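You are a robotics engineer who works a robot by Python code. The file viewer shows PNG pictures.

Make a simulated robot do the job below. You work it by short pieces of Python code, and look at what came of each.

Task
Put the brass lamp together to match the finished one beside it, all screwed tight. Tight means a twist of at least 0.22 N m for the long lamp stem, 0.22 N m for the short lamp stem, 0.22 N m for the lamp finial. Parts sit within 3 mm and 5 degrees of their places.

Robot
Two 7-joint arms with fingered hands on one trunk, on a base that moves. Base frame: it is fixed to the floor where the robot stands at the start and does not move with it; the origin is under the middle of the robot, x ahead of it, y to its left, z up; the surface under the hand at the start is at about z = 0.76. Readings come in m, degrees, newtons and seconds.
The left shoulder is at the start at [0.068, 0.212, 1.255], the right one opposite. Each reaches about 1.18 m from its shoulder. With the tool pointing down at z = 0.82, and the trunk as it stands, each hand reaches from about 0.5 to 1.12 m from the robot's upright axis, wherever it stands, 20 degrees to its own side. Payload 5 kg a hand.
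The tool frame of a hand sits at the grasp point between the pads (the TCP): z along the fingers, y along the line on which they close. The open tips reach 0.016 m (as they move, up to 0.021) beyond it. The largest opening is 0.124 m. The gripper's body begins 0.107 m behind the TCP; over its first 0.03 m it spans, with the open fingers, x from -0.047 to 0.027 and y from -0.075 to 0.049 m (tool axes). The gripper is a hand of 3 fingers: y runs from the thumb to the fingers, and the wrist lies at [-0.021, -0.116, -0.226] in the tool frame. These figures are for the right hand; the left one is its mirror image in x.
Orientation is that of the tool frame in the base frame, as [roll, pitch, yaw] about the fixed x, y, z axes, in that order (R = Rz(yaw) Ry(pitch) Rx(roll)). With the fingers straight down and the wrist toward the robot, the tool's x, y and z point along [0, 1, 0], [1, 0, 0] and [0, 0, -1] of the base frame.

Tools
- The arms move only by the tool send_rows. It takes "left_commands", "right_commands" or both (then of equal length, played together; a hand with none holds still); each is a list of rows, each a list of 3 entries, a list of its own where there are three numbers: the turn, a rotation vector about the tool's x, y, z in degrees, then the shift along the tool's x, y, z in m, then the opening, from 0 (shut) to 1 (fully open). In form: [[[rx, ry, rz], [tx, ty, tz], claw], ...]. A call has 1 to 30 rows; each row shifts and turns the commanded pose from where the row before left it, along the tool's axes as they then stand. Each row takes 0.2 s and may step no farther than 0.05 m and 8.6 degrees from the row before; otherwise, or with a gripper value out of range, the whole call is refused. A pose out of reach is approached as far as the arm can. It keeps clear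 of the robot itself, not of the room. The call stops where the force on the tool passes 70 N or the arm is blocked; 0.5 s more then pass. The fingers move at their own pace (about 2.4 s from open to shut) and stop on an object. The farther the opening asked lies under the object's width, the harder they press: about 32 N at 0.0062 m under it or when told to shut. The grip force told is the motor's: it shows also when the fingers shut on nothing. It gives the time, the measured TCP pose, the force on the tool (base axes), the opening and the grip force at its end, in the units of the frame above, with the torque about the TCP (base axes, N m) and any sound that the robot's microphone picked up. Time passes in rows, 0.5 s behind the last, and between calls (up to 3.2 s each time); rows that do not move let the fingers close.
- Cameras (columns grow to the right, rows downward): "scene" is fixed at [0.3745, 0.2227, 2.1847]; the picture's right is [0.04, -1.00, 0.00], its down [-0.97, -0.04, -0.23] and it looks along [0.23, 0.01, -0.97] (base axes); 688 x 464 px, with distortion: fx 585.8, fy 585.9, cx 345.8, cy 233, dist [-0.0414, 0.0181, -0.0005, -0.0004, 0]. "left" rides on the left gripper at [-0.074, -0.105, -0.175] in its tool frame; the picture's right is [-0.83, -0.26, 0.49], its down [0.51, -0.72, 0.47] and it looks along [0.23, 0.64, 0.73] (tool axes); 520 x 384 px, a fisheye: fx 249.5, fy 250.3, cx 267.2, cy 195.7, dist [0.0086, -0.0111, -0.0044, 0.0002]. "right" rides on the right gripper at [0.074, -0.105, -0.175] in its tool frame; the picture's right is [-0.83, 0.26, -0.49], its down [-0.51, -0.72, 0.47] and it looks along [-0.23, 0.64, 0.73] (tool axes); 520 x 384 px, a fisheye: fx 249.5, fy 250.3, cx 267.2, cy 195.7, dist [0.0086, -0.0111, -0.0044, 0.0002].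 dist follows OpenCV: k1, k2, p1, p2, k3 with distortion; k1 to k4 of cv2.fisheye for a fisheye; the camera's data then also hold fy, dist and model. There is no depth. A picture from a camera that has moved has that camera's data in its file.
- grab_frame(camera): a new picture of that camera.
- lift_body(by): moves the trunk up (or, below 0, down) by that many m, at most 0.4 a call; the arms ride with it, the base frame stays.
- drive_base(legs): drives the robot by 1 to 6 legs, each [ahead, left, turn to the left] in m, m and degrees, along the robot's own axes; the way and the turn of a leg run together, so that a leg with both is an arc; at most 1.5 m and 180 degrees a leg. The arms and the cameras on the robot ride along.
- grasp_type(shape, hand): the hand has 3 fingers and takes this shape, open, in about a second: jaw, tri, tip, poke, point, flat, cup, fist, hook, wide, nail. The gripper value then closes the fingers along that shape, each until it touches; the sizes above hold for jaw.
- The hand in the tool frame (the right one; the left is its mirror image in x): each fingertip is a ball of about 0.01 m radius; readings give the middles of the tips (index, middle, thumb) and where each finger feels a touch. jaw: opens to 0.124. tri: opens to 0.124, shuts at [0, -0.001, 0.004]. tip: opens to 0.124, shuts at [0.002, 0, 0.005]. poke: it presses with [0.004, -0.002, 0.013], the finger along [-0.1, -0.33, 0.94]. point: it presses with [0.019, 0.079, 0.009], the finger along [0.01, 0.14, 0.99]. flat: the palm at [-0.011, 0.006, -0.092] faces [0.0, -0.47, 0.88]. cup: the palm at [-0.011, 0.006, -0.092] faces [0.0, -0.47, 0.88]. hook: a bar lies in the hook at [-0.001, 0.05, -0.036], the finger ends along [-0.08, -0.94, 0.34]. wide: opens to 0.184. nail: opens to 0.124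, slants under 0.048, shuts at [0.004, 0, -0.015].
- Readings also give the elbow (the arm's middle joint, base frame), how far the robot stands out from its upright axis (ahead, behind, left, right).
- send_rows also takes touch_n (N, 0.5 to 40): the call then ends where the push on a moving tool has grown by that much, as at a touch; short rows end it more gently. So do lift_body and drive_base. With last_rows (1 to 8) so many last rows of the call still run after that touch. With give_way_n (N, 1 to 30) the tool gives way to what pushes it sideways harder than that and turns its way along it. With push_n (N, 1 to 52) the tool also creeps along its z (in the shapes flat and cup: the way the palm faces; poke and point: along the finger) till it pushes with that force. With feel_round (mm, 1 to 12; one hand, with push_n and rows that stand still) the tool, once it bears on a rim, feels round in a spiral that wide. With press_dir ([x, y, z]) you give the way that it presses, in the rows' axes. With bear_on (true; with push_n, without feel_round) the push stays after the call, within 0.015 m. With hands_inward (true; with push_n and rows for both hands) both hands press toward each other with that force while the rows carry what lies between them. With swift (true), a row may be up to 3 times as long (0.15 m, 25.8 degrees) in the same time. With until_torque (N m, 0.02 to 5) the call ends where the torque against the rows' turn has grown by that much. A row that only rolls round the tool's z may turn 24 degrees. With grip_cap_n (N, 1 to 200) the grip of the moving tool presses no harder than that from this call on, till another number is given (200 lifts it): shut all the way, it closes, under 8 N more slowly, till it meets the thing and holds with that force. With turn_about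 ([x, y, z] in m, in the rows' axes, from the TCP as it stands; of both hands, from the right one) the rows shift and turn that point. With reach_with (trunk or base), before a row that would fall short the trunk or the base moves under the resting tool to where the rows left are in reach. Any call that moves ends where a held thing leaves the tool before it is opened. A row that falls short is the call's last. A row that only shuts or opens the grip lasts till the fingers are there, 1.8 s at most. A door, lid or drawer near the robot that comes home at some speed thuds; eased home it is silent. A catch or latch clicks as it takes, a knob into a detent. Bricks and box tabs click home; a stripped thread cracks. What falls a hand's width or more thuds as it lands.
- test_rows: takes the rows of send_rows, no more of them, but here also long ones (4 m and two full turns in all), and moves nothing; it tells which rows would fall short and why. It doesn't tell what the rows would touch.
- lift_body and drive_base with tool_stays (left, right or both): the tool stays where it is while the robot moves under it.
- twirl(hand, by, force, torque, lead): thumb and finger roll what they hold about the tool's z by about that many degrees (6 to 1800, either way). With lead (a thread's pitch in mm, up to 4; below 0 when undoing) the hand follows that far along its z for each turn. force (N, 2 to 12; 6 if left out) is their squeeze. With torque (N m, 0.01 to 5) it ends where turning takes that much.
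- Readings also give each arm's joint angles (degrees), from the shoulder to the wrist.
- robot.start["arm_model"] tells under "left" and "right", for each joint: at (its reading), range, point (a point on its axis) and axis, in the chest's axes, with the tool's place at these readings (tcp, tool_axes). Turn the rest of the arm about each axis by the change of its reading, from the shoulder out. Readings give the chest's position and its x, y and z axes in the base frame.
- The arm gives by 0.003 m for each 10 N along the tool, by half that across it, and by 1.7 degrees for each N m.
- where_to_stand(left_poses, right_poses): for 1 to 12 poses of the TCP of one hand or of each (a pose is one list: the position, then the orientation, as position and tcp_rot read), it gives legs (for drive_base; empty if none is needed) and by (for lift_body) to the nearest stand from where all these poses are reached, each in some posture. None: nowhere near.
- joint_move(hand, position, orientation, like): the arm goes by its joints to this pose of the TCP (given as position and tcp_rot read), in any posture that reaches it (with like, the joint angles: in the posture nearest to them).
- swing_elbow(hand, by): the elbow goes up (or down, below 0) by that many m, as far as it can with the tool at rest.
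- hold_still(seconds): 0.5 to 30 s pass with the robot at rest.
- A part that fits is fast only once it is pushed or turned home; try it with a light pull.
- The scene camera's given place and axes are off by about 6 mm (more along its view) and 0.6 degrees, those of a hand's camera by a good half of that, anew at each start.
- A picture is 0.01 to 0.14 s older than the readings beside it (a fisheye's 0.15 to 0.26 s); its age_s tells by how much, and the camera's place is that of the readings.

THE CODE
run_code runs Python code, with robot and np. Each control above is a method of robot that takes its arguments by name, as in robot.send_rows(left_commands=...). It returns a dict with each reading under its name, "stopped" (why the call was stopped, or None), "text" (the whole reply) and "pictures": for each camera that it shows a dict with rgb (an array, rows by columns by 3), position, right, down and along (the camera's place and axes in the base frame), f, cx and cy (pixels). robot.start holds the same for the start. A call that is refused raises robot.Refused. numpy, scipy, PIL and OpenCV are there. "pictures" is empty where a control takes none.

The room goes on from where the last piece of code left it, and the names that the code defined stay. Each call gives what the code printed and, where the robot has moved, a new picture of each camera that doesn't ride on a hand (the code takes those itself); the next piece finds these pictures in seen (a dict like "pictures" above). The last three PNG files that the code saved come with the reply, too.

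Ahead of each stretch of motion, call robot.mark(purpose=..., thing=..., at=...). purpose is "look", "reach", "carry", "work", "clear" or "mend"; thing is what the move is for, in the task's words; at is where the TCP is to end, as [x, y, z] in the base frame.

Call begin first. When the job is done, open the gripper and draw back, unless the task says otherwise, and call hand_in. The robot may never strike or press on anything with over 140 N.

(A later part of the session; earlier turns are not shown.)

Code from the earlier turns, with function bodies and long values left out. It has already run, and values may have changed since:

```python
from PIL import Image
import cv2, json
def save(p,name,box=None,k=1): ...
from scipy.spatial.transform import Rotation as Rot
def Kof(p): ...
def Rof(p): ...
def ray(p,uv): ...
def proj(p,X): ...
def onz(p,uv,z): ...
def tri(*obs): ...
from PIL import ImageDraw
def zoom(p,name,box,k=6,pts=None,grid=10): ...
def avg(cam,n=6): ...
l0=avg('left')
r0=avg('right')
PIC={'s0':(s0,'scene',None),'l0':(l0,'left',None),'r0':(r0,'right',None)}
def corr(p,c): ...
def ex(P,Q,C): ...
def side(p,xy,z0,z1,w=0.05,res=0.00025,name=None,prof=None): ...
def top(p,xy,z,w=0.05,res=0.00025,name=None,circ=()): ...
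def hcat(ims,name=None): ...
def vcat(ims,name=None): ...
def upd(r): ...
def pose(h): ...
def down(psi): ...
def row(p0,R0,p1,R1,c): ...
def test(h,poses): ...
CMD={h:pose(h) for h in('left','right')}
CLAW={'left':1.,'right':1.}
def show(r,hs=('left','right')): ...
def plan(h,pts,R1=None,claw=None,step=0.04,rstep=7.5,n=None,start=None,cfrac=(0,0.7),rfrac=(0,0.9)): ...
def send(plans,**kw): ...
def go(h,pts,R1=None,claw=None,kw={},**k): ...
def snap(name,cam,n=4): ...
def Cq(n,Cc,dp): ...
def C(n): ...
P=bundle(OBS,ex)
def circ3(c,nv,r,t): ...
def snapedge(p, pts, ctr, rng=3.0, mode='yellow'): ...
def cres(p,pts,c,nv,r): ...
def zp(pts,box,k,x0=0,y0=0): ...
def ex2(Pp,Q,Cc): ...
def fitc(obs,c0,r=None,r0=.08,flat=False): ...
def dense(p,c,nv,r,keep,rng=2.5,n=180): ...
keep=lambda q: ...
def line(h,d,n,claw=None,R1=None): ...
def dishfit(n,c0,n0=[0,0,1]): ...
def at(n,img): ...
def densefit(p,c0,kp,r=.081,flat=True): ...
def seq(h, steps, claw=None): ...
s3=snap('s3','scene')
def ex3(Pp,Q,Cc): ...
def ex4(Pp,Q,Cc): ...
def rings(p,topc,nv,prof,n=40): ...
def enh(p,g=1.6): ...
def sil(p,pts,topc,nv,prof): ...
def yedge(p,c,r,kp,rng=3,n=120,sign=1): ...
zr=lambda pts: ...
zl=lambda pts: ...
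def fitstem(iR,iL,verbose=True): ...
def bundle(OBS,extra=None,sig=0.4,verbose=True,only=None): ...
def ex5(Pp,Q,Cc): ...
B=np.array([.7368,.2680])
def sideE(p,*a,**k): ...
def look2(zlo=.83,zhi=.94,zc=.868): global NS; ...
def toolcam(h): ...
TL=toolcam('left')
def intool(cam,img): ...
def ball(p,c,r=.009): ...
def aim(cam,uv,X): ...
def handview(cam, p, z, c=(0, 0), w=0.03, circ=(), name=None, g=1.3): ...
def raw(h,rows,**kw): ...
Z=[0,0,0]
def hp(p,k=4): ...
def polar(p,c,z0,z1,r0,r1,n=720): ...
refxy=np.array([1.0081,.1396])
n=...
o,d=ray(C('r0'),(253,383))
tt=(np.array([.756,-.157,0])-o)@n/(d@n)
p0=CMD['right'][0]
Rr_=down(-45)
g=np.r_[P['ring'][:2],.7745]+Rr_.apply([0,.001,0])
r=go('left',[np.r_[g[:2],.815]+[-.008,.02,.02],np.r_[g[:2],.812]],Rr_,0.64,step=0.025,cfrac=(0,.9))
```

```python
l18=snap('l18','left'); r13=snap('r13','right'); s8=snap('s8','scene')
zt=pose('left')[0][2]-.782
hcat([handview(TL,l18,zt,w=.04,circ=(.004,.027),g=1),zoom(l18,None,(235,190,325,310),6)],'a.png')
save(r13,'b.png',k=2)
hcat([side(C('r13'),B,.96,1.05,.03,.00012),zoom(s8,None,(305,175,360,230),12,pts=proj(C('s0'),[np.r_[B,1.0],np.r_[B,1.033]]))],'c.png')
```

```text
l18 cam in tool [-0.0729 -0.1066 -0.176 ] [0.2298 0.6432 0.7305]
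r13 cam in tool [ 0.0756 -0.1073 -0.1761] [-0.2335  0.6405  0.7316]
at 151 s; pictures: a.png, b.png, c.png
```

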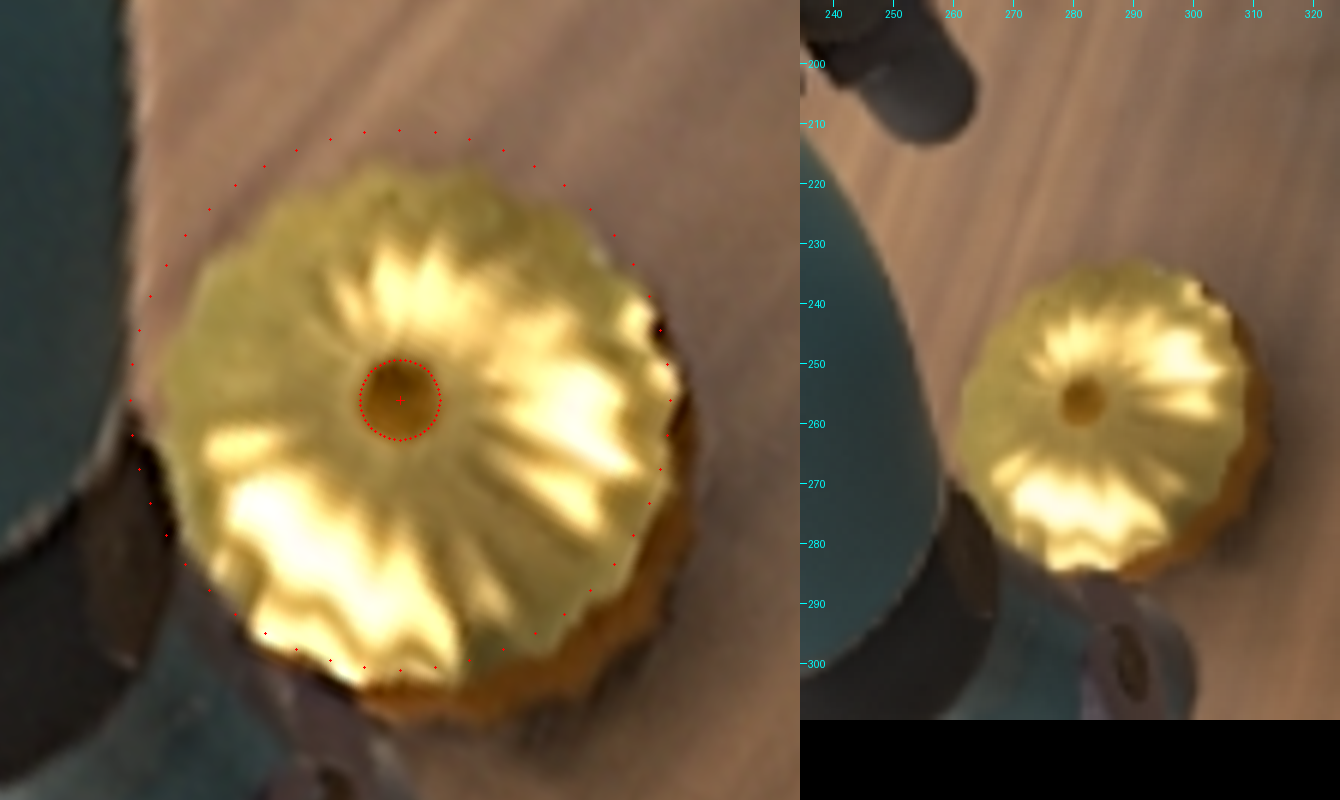

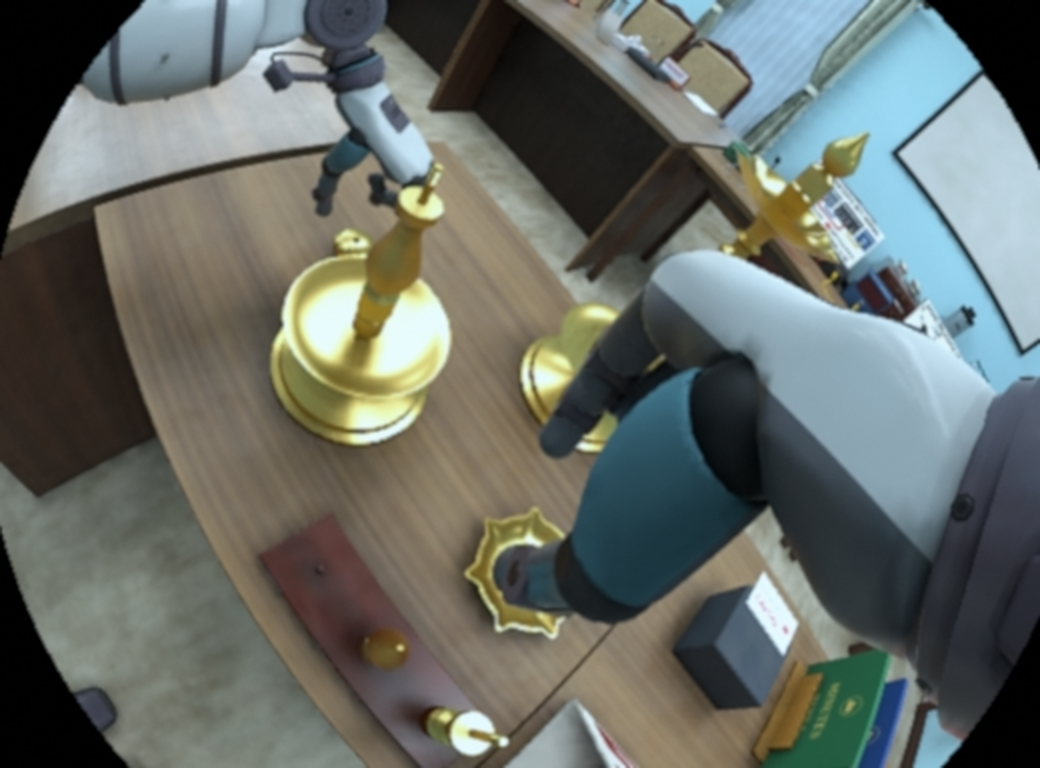

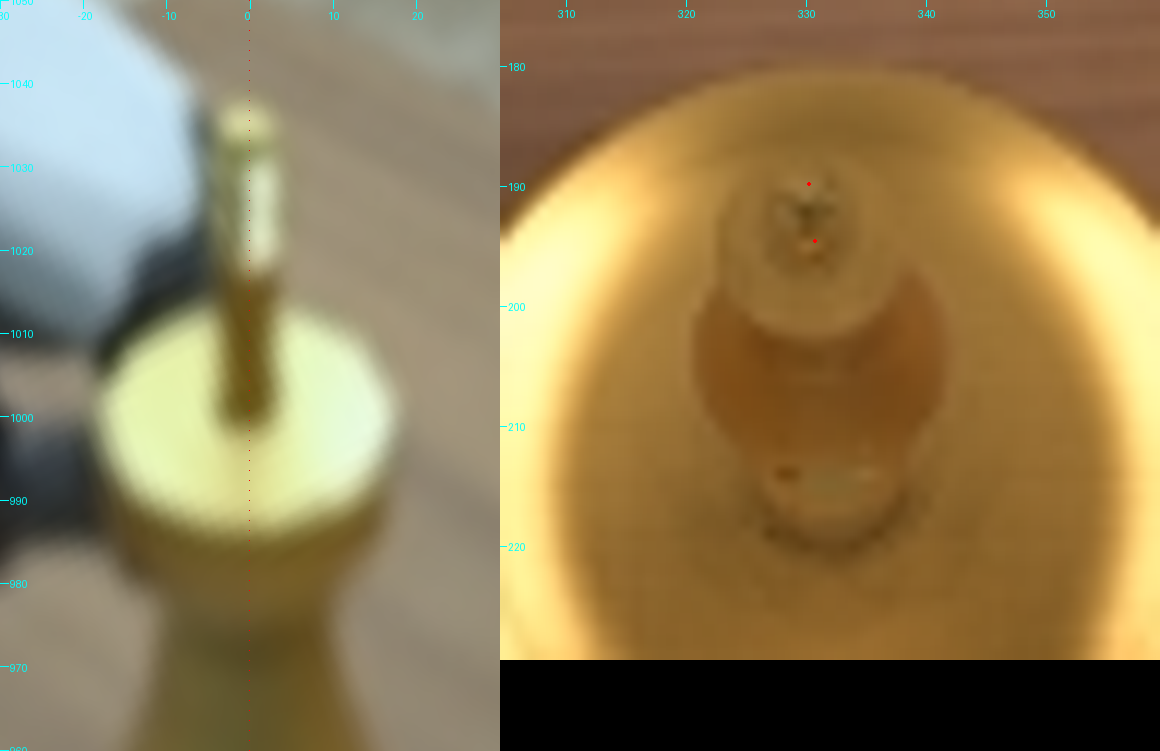

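```python
p0=CMD['left'][0]; g=np.r_[p0[:2],.7742]+Rr_.apply([.0008,.0005,0])
r=go('left',[np.r_[g[:2],.785]],step=0.015)
r=send({'left':line('left',g-CMD['left'][0],3)},touch_n=4)
l19=snap('l19','left')
r=raw('left',[[Z,Z,0.0]],grip_cap_n=15)
```

```text
t 151.6 stopped: None
  left {'position': [0.8149, 0.4276, 0.7862], 'tcp_rot': [-179.9, -0.1, 44.9], 'contact_force': [-1.1, -0.3, 0.3], 'wrist_torque': [-0.01, -0.01, -0.02], 'finger_gap': 0.0785, 'gripper_force': 0.1, 'shape': 'tip', 'fingertips': [[-0.0004, 0.0492, 0.0049], [0.013, -0.0029, -0.0556], [-0.0001, -0.052, 0.0042]], 'joint angles': [63.3, 45.5, -29.0, 71.8, 77.0, -66.1, -43.9], 'elbow': [0.3041, 0.5417, 1.0006]}
  + left joints allow a turn about the tool's z of : [90.0, -230.0]
  err mm left [ 0.951  -1.1657  1.2   ] [ 0.1414 -0.0001 -0.0999]
t 152.7 stopped: None
  left {'position': [0.8134, 0.4289, 0.777], 'tcp_rot': [179.9, -0.2, 44.8], 'contact_force': [-0.5, 0.2, 2.7], 'wrist_torque': [-0.11, -0.07, -0.01], 'finger_gap': 0.0786, 'gripper_force': 0.1, 'shape': 'tip', 'fingertips': [[-0.0004, 0.0492, 0.0049], [0.013, -0.0029, -0.0556], [-0.0001, -0.052, 0.0042]], 'joint angles': [62.8, 45.1, -28.9, 70.9, 77.1, -65.4, -44.8], 'elbow': [0.3046, 0.5368, 0.9973]}
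  + left_touch : [[-0.0045, 0.0533, 0.0154], None, None]
  + left joints allow a turn about the tool's z of : [80.0, -150.0]
  err mm left [-0.549   0.1343  2.8   ] [ 0.0703 -0.2123 -0.2002]
l19 cam in tool [-0.0717 -0.1052 -0.1751] [0.2311 0.6399 0.7329]
t 153.4 stopped: None
  left {'position': [0.8134, 0.4285, 0.7773], 'tcp_rot': [179.9, -0.3, 44.8], 'contact_force': [0.7, 0.0, 4.1], 'wrist_torque': [-0.06, -0.04, -0.02], 'finger_gap': 0.0689, 'gripper_force': 0.0, 'shape': 'tip', 'fingertips': [[-0.0002, 0.0434, 0.0046], [0.013, -0.0029, -0.0556], [-0.0006, -0.044, 0.0033]], 'joint angles': [62.9, 45.1, -28.9, 71.0, 77.1, -65.4, -44.8], 'elbow': [0.3046, 0.5368, 0.9973]}
  + left_mean force : [0.21, -0.23, 2.69]
  + left_touch : [[-0.0043, 0.0483, 0.0156], None, [-0.0051, -0.0495, 0.0153]]
  + right_mean force : [-0.09, 0.06, -0.43]
  + left joints allow a turn about the tool's z of : [80.0, -150.0]
  err mm left [-0.549  -0.2657  3.1   ] [ 0.1409 -0.2831 -0.2003]
at 153 s; pictures: scene
```

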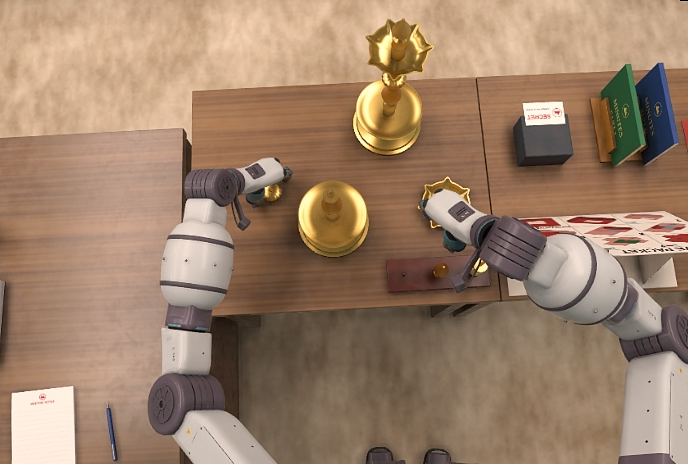

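```python
l20=snap('l20','left'); zt=pose('left')[0][2]-.782
hcat([handview(TL,l19,zt,w=.035,circ=(.004,.027),g=1),handview(TL,l20,zt,w=.035,circ=(.004,.027),g=1)],'a.png')
```

```text
l20 cam in tool [-0.0714 -0.1051 -0.1753] [0.2298 0.6398 0.7333]
at 153 s; pictures: a.png
```

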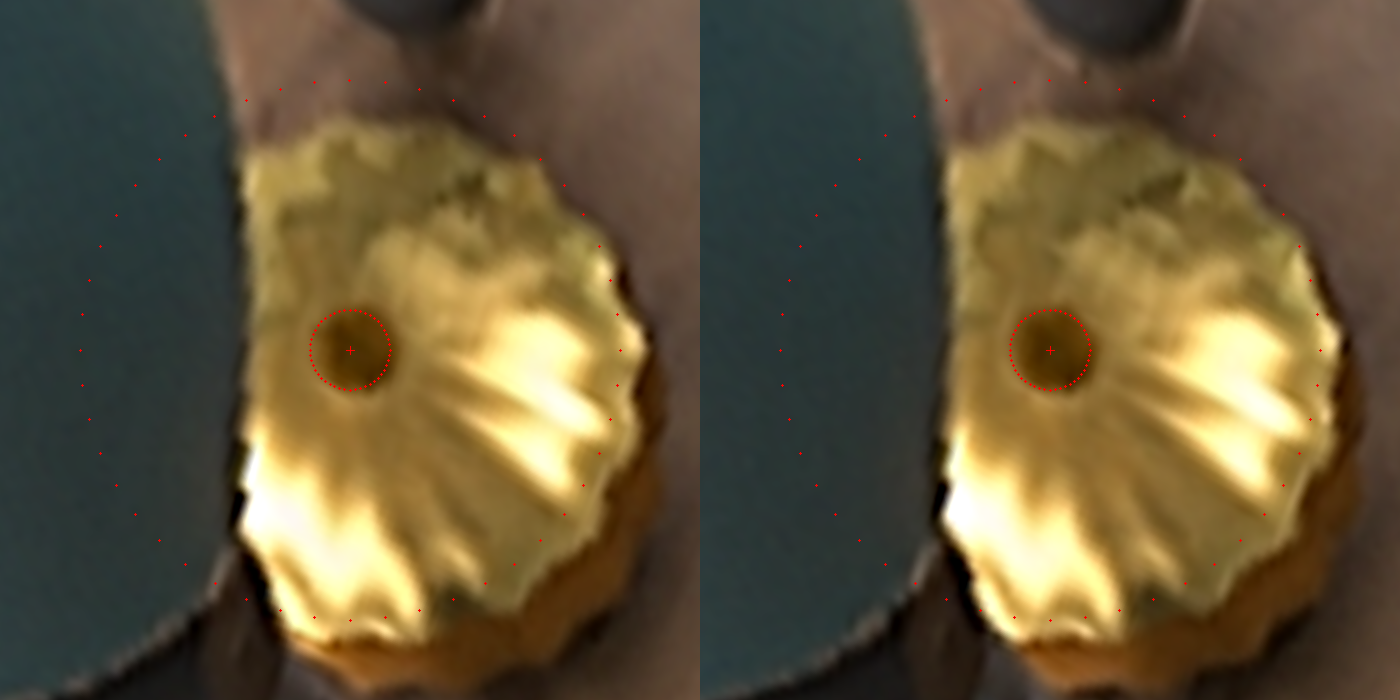

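```python
r=raw('left',[[Z,[0,0,-.0022],0.0],[Z,Z,0.0],[Z,Z,0.0],[Z,Z,0.0],[Z,Z,0.0],[Z,Z,0.0]],grip_cap_n=15)
l21=snap('l21','left'); zt=pose('left')[0][2]-.783
handview(TL,l21,zt,w=.035,circ=(.004,.027),g=1,name='a.png')
```

```text
t 155.1 stopped: None
  left {'position': [0.8137, 0.4292, 0.7766], 'tcp_rot': [-180.0, -0.3, 44.8], 'contact_force': [-0.5, 0.9, -0.5], 'wrist_torque': [-0.03, -0.02, 0.03], 'finger_gap': 0.0448, 'gripper_force': 14.6, 'shape': 'tip', 'fingertips': [[0.0005, 0.0335, 0.005], [0.0135, -0.0038, -0.0654], [0.0002, -0.0346, 0.0041]], 'joint angles': [62.9, 45.2, -28.9, 71.1, 77.0, -65.6, -44.7], 'elbow': [0.3024, 0.5394, 0.9977]}
  + left_mean force : [-0.06, -0.16, 0.01]
  + left_touch : [[-0.0016, 0.0263, 0.0055], None, [0.0014, -0.0271, 0.0043]]
  + right_mean force : [-0.15, 0.06, -0.04]
  + left joints allow a turn about the tool's z of : [80.0, -150.0]
  err mm left [-0.249   0.4343  0.2   ] [ 0.2118 -0.2125 -0.2   ]
l21 cam in tool [-0.072  -0.1061 -0.1767] [0.2291 0.6429 0.731 ]
at 155 s; pictures: scene, a.png
```

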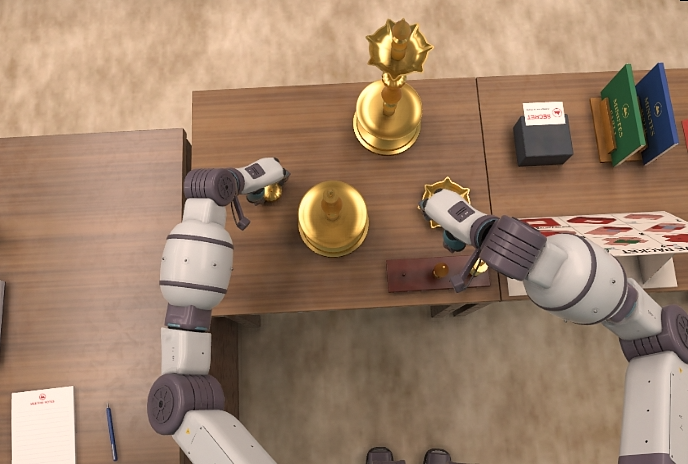

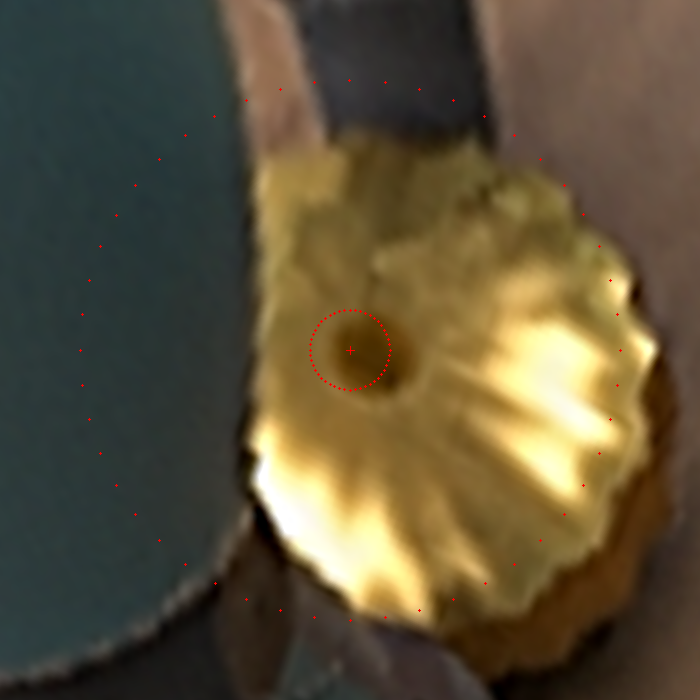

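```python
robot.mark(purpose='carry',thing='lamp ring',at=[.737,.268,1.018])
p0=CMD['left'][0]; tg=np.r_[B,1.060]-Rr_.apply([-.001,-.0005,0])
r=go('left',[p0+[-.002,-.003,.06],[.795,.39,.99],[.765,.325,1.058],tg],step=0.035)
```

```text
t 158.2 stopped: None
  left {'position': [0.7374, 0.2693, 1.0603], 'tcp_rot': [-179.8, -0.2, 44.8], 'contact_force': [0.7, -0.6, -1.2], 'wrist_torque': [0.01, 0.0, -0.03], 'finger_gap': 0.0457, 'gripper_force': 15.4, 'shape': 'tip', 'fingertips': [[0.0005, 0.0335, 0.005], [0.0129, -0.0026, -0.071], [-0.0011, -0.0349, 0.003]], 'joint angles': [75.8, 49.2, -29.8, 104.1, 74.9, -84.4, -8.4], 'elbow': [0.3364, 0.5596, 1.0707]}
  + left_touch : [[-0.0022, 0.0259, 0.005], None, [0.0014, -0.027, 0.0033]]
  + left joints allow a turn about the tool's z of : [170.0, -170.0]
  err mm left [-0.4607  0.9464  0.3   ] [ 0.2828 -0.0005 -0.1997]
at 158 s; pictures: scene
```

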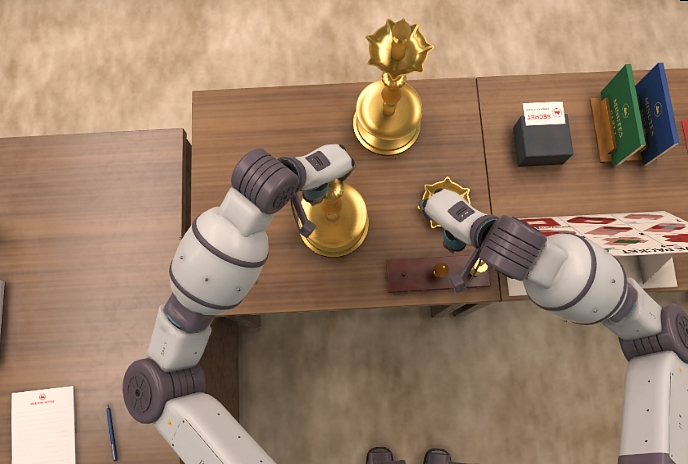

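```python
l22=snap('l22','left'); r14=snap('r14','right')
hcat([side(C('r14'),B,.98,1.09,.04,.00012),side(C('l22'),B,.96,1.11,.04,.00016)],'a.png')
hcat([handview(TL,l22,-.0064,w=.035,circ=(.004,.027),g=1),zoom(r14,None,(190,40,260,125),8)],'b.png')
```

```text
l22 cam in tool [-0.0728 -0.1064 -0.1763] [0.2332 0.6427 0.7298]
r14 cam in tool [ 0.0755 -0.107  -0.1761] [-0.2335  0.6403  0.7317]
at 158 s; pictures: a.png, b.png
```

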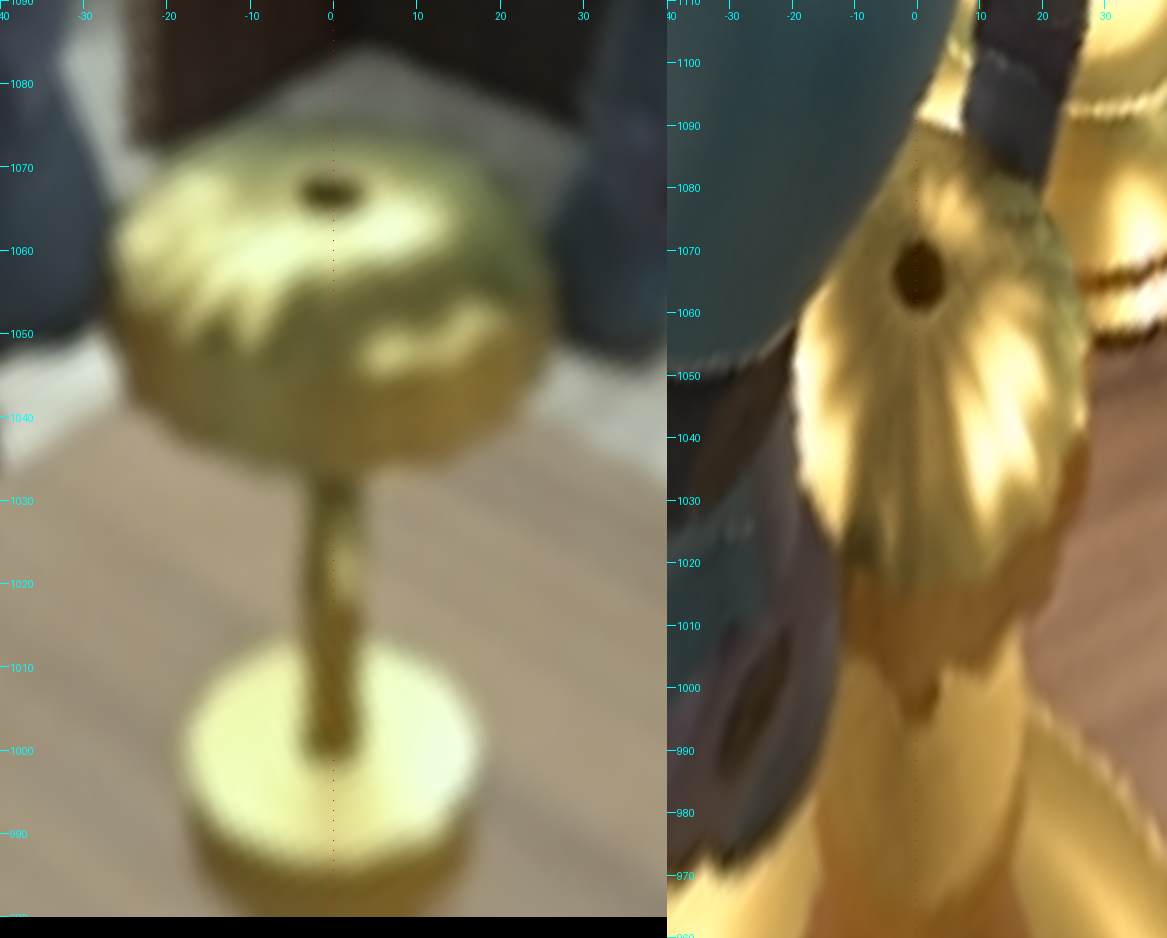

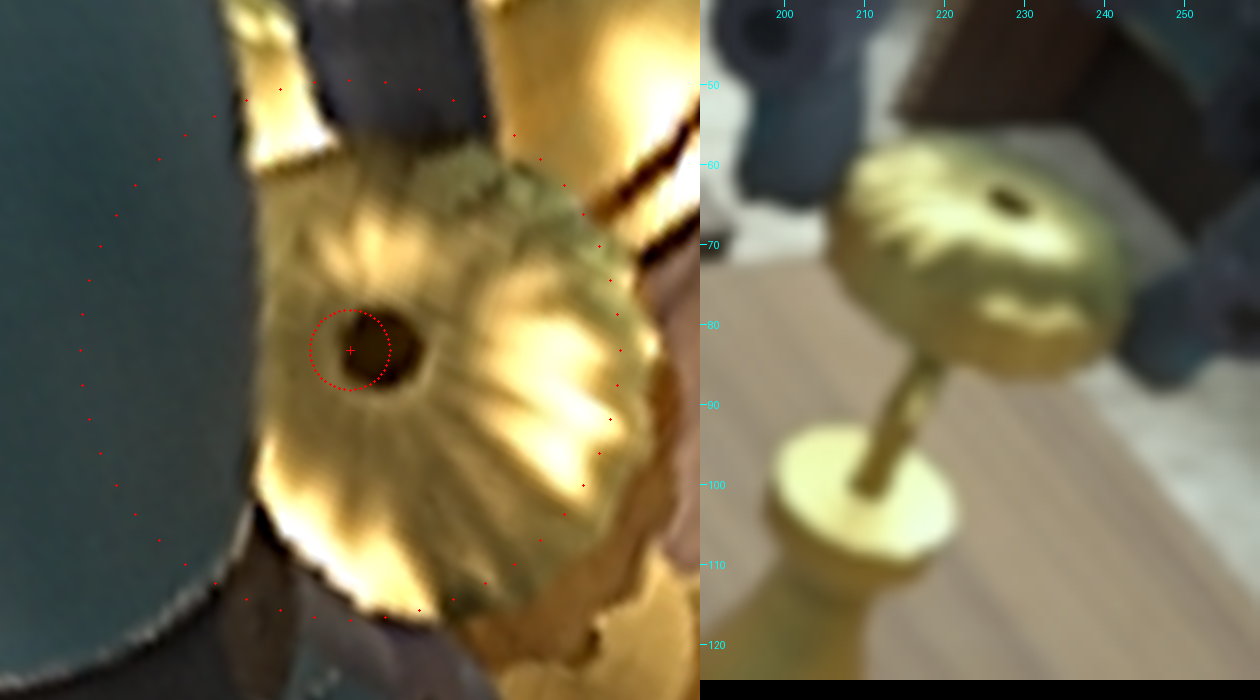

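```python
c0=CMD['left']
r=send({'left':line('left',[0,0,-.048],16)},touch_n=4)
```

```text
t 159.8 stopped: stopped in row 6 (left hand): the force on the tool changed by as much as was asked; the commanded pose now lies on the row's line, as far along as the tool got
  left {'position': [0.7379, 0.2688, 1.051], 'tcp_rot': [-179.9, -0.2, 44.8], 'contact_force': [-0.6, 1.0, 0.2], 'wrist_torque': [-0.01, -0.01, -0.01], 'finger_gap': 0.0454, 'gripper_force': 15.0, 'shape': 'tip', 'fingertips': [[0.0005, 0.0335, 0.005], [0.0129, -0.0026, -0.071], [-0.0003, -0.0356, 0.0024]], 'joint angles': [74.8, 49.2, -29.8, 104.2, 74.5, -83.6, -8.6], 'elbow': [0.332, 0.5616, 1.0672]}
  + left_touch : [[-0.0017, 0.0262, 0.005], None, [-0.0002, -0.0274, 0.0027]]
  + left joints allow a turn about the tool's z of : [170.0, -170.0]
  + stopped in row 6 (left hand) : the force on the tool changed by as much as was asked; the commanded pose now lies on the row's line, as far along as the tool got
  err mm left [ 0.0393  0.4464 39.    ] [ 0.212  -0.0711 -0.1998]
at 160 s; pictures: scene
```

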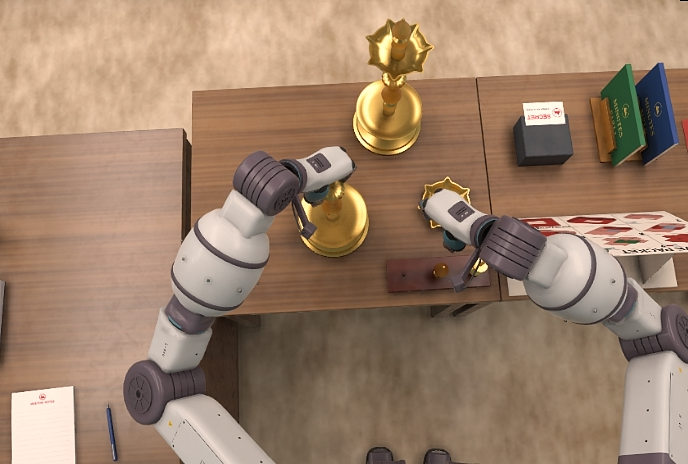

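```python
l23=snap('l23','left'); r15=snap('r15','right')
hcat([side(C('r15'),B,.97,1.08,.04,.00012),side(C('l23'),B,.94,1.09,.04,.00016)],'a.png')
```

```text
l23 cam in tool [-0.0736 -0.1053 -0.1755] [0.2307 0.642  0.7311]
r15 cam in tool [ 0.0755 -0.1072 -0.1761] [-0.2336  0.6402  0.7318]
at 160 s; pictures: a.png
```

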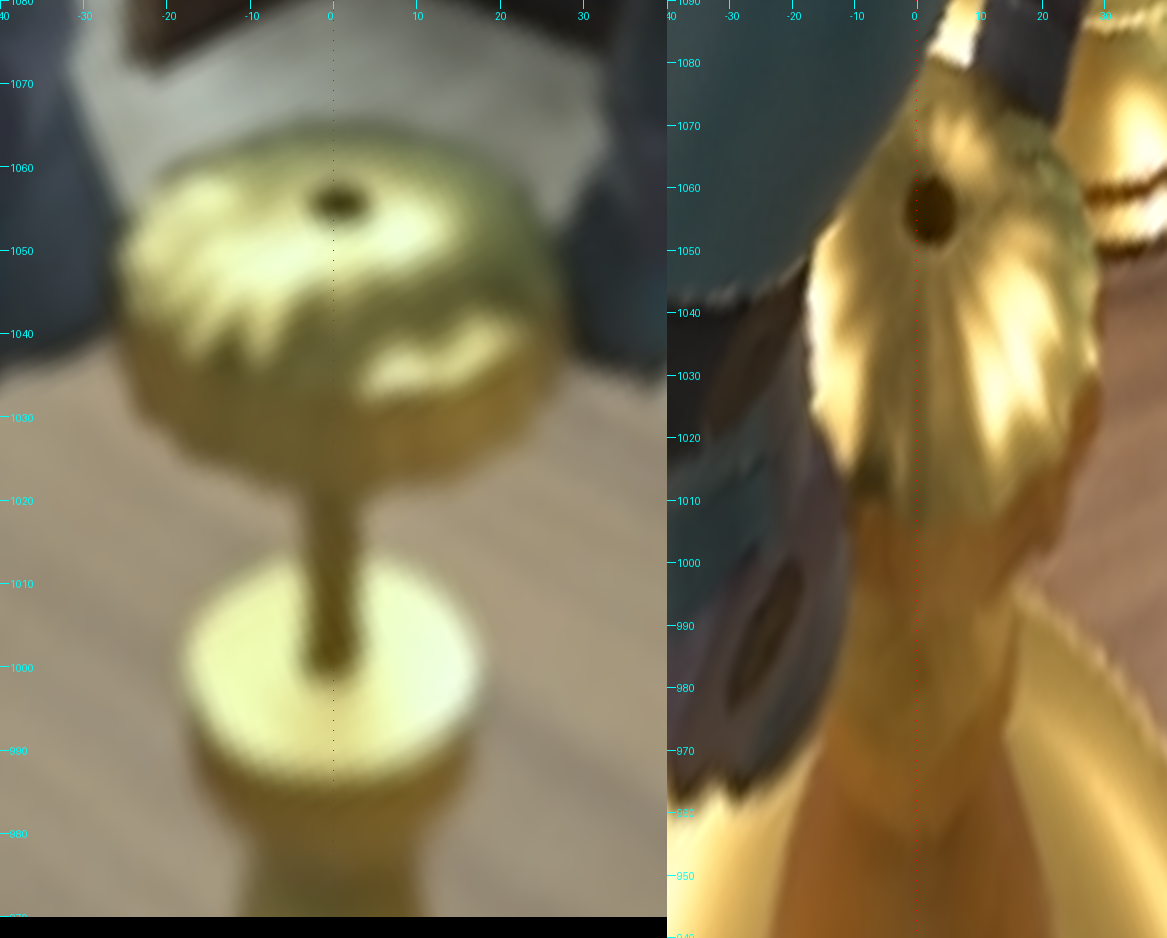

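```python
CMD['left']=(CMD['left'][0],c0[1])
r=send({'left':seq('left',[([-.001,.0008,0],1),([0,0,-.039],13)])},touch_n=5)
```

```text
t 161.1 stopped: stopped in row 4 (left hand): the force on the tool changed by as much as was asked; the commanded pose now lies on the row's line, as far along as the tool got
  left {'position': [0.7374, 0.2696, 1.0503], 'tcp_rot': [-179.9, -0.2, 44.8], 'contact_force': [0.7, -0.2, 1.8], 'wrist_torque': [0.0, -0.02, -0.01], 'finger_gap': 0.0454, 'gripper_force': 15.0, 'shape': 'tip', 'fingertips': [[0.0005, 0.0335, 0.005], [0.0129, -0.0026, -0.071], [-0.0003, -0.0356, 0.0024]], 'joint angles': [74.7, 49.4, -29.7, 104.3, 74.7, -83.5, -8.8], 'elbow': [0.3311, 0.5649, 1.0655]}
  + left_touch : [[-0.0023, 0.0268, 0.0056], None, [0.0011, -0.0264, 0.0034]]
  + left joints allow a turn about the tool's z of : [170.0, -170.0]
  + stopped in row 4 (left hand) : the force on the tool changed by as much as was asked; the commanded pose now lies on the row's line, as far along as the tool got
  err mm left [ 0.5  0.  38.3] [ 0.212  -0.0711 -0.1998]
at 161 s; pictures: scene
```

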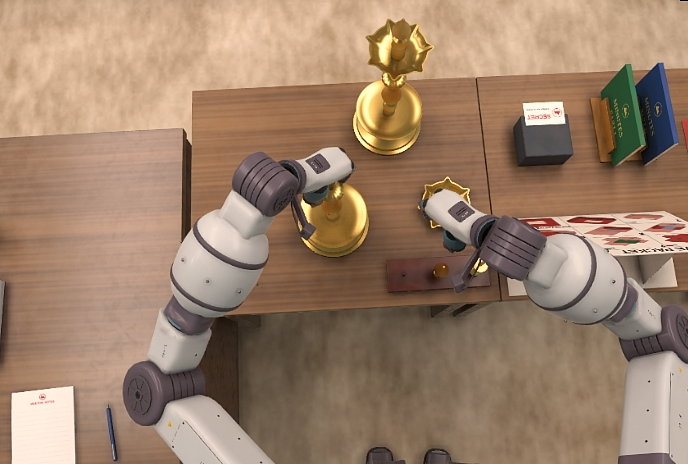

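```python
l24=snap('l24','left'); r16=snap('r16','right')
hcat([side(C('r16'),B,.96,1.07,.04,.00012),side(C('l24'),B,.93,1.08,.04,.00016)],'a.png')
```

```text
l24 cam in tool [-0.0743 -0.1072 -0.1758] [0.2308 0.6424 0.7308]
r16 cam in tool [ 0.0756 -0.1071 -0.1761] [-0.2335  0.6403  0.7317]
at 161 s; pictures: a.png
```

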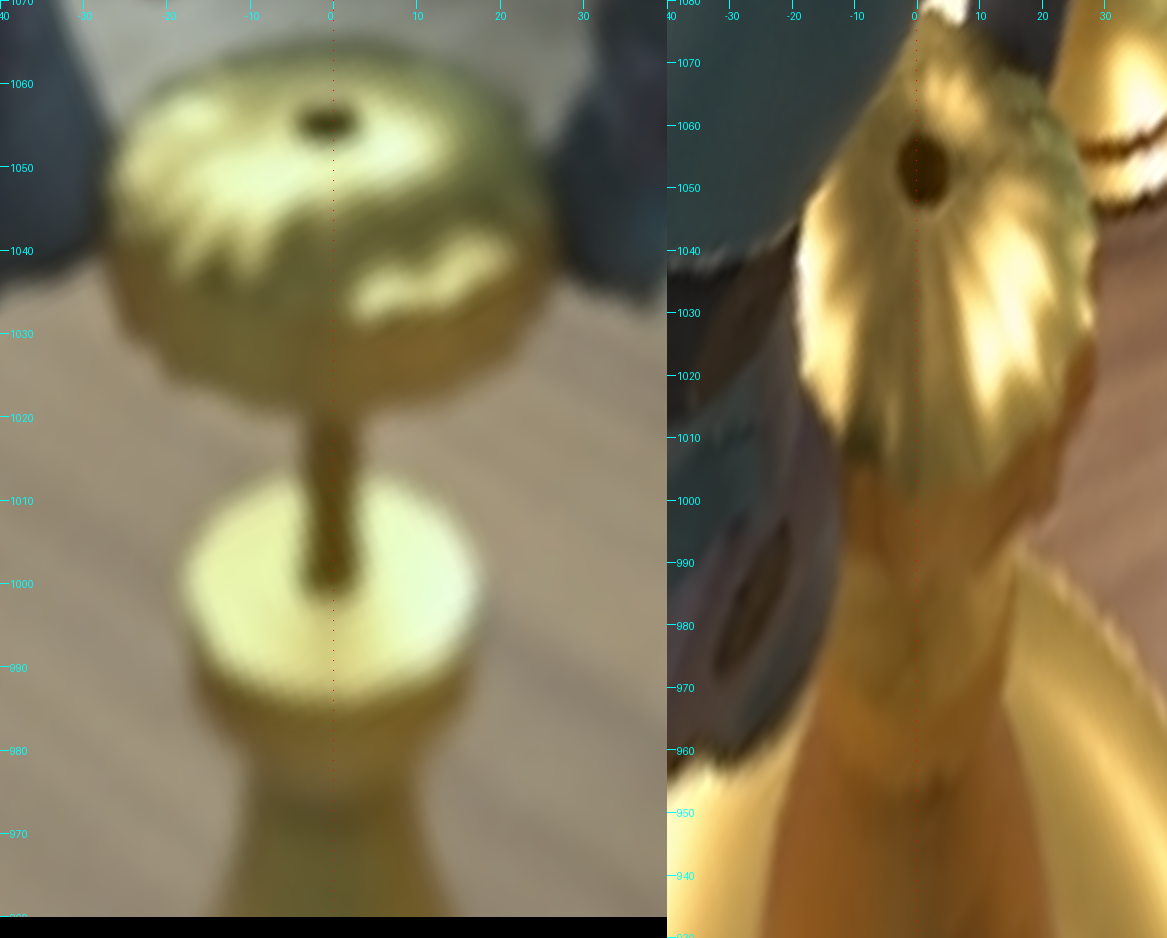

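```python
def look_at(p,X,half=.036,res=.00012):
    # undistorted view toward X, vertical up, scale at X
    o=np.array(p['position']); d=np.array(X)-o; d/=np.linalg.norm(d); e=np.cross(d,[0,0,1]); e/=np.linalg.norm(e); u=np.cross(e,d)
    a=np.arange(-half,half,res); A,Bq=np.meshgrid(a,a); W=np.array(X)+A[...,None]*e-Bq[...,None]*u
    uv=proj(p,W.reshape(-1,3)).reshape(*A.shape,2).astype(np.float32)
    im=Image.fromarray(cv2.remap(p['rgb'],uv[...,0],uv[...,1],cv2.INTER_CUBIC)); dr=ImageDraw.Draw(im)
    for v in np.arange(-.03,.031,.005):
        x=(v+half)/res; dr.line([(x,0),(x,6)],fill=(0,255,255)); dr.line([(0,x),(6,x)],fill=(0,255,255)); dr.text((8,x-5),'%d'%round(-v*1000),fill=(0,255,255)); dr.text((x-5,8),'%d'%round(v*1000),fill=(0,255,255))
    dr.text((40,30),'elev %.1f dist %.3f'%(np.degrees(np.arcsin(-d[2])),np.linalg.norm(np.array(X)-o)),fill=(255,0,0))
    return im
vcat([hcat([look_at(C('l14'),P['ring']-[0,0,.010],res=.00015),look_at(C('r16'),np.r_[B,1.044],res=.00015),look_at(C('r14'),np.r_[B,1.056],res=.00015)]),
hcat([look_at(C('r0'),np.r_[refxy,1.011],res=.00015),look_at(C('l5'),np.r_[refxy,1.011],res=.00015),look_at(C('l0'),P['ring']-[0,0,.010],res=.00015)])],'a.png')
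hcat([handview(TL,l19,-.005,w=.035,g=1),handview(TL,l24,-.005,c=(-.0026,0),w=.035,g=1)],'b.png')
```

```text
at 161 s; pictures: a.png, b.png
```

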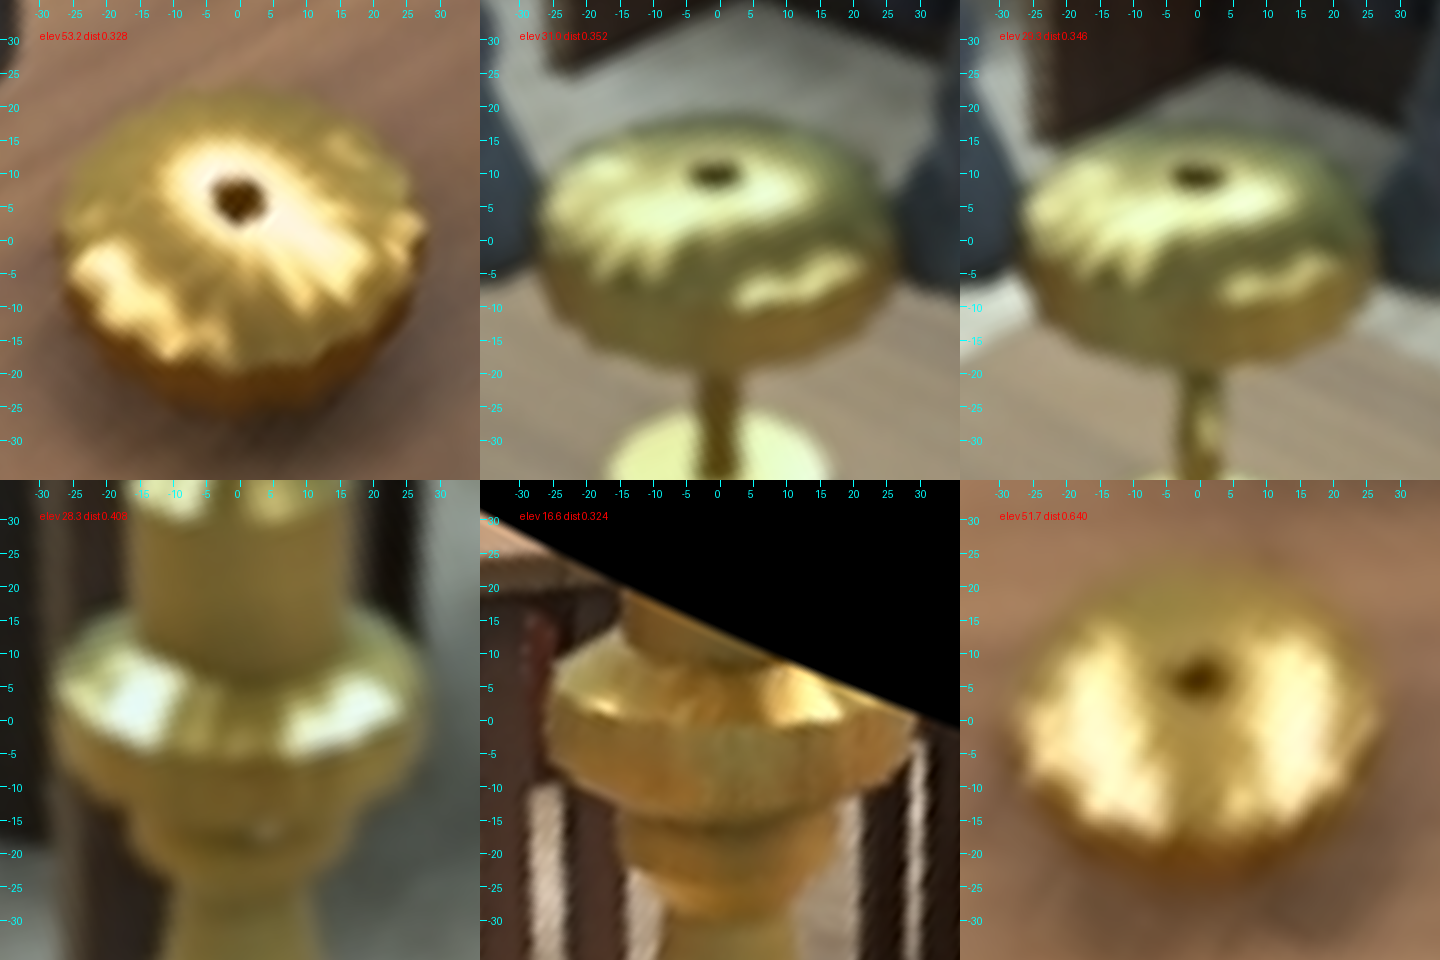

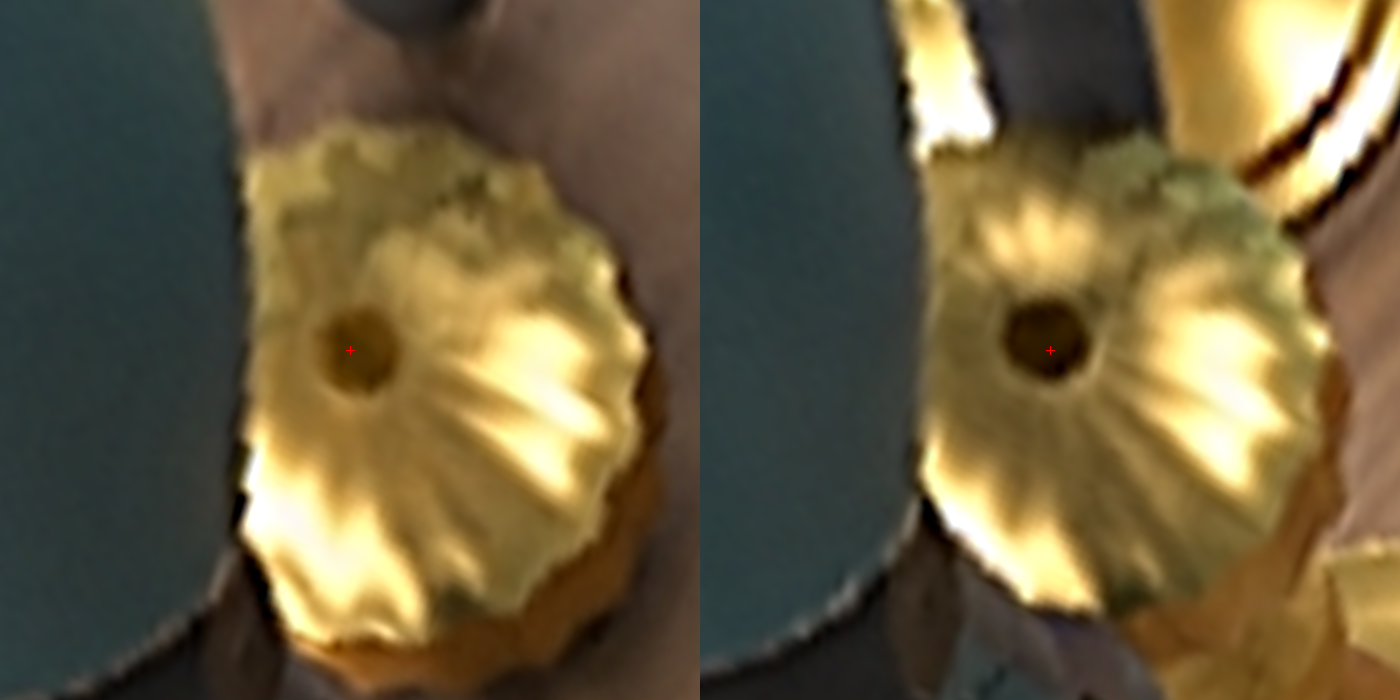

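```python
r=raw('left',[[Z,Z,0.0]]*3,push_n=6,feel_round=2)
print(r['text'][-700:])
```

```text
t 166.7 stopped: stopped in row 3 (left hand): it sank and bears again, or is held from two sides; the commanded pose is now the measured one
  left {'position': [0.7382, 0.2706, 1.0164], 'tcp_rot': [-180.0, 0.5, 45.3], 'contact_force': [1.7, -0.6, 1.8], 'wrist_torque': [-0.04, -0.02, 0.04], 'finger_gap': 0.045, 'gripper_force': 14.9, 'shape': 'tip', 'fingertips': [[0.0005, 0.0335, 0.005], [0.0129, -0.0026, -0.071], [-0.0003, -0.0356, 0.0024]], 'joint angles': [71.6, 49.4, -29.8, 103.9, 73.5, -80.9, -9.4], 'elbow': [0.3226, 0.5625, 1.0543]}
  + left_mean force : [0.38, 0.2, -0.17]
  + left_touch : [[-0.0009, 0.026, 0.0044], None, [0.0004, -0.027, 0.0034]]
  + right_mean force : [-0.02, 0.07, 0.07]
  + left joints allow a turn about the tool's z of : [170.0, -170.0]
  + the left tool went since the first touch : [0.0015, 0.0009, -0.034]
  + stopped in row 3 (left hand) : it sank and bears again, or is held from two sides; the commanded pose is now the measured one
  err mm left [  0.8   1.  -33.9] [-0.5661  0.4238  0.5003]
ngertips: [[0.0014, 0.0331, 0.0048], [-0.0138, -0.0046, -0.0572], [0.0, -0.0346, 0.0033]]
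right_joint angles: [82.6, 24.1, -48.5, 117.6, 47.6, -95.1, 33.3]
right_elbow: [0.4537, -0.3811, 1.0301]
left joints allow a turn about the tool's z of: [170.0, -170.0]
the left tool went since the first touch: [0.0015, 0.0009, -0.034]
trunk travel left (down, up): [-0.449, 0.114]
robot x, y, heading: [-0.0011, -0.0015, -0.0]
stands out: [0.796, 0.26, 0.66, 0.472]
chest position: [0.0492, -0.0005, 1.2647]
chest axes: [[0.9007, 0.0, -0.4345], [0.0, 1.0, 0.0], [0.4345, 0.0, 0.9007]]
stopped in row 3 (left hand): it sank and bears again, or is held from two sides; the commanded pose is now the measured one
at 167 s; pictures: scene
```

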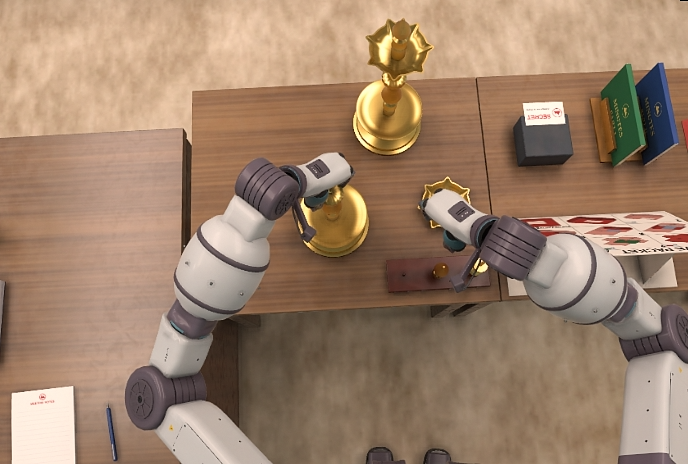

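```python
l25=snap('l25','left'); r17=snap('r17','right')
hcat([side(C('r17'),B,.96,1.07,.04,.00012),side(C('l25'),B,.93,1.08,.04,.00016)],'a.png')
```

```text
l25 cam in tool [-0.0744 -0.1055 -0.1771] [0.2322 0.6396 0.7328]
r17 cam in tool [ 0.0754 -0.1071 -0.176 ] [-0.2335  0.6403  0.7317]
at 167 s; pictures: a.png
```

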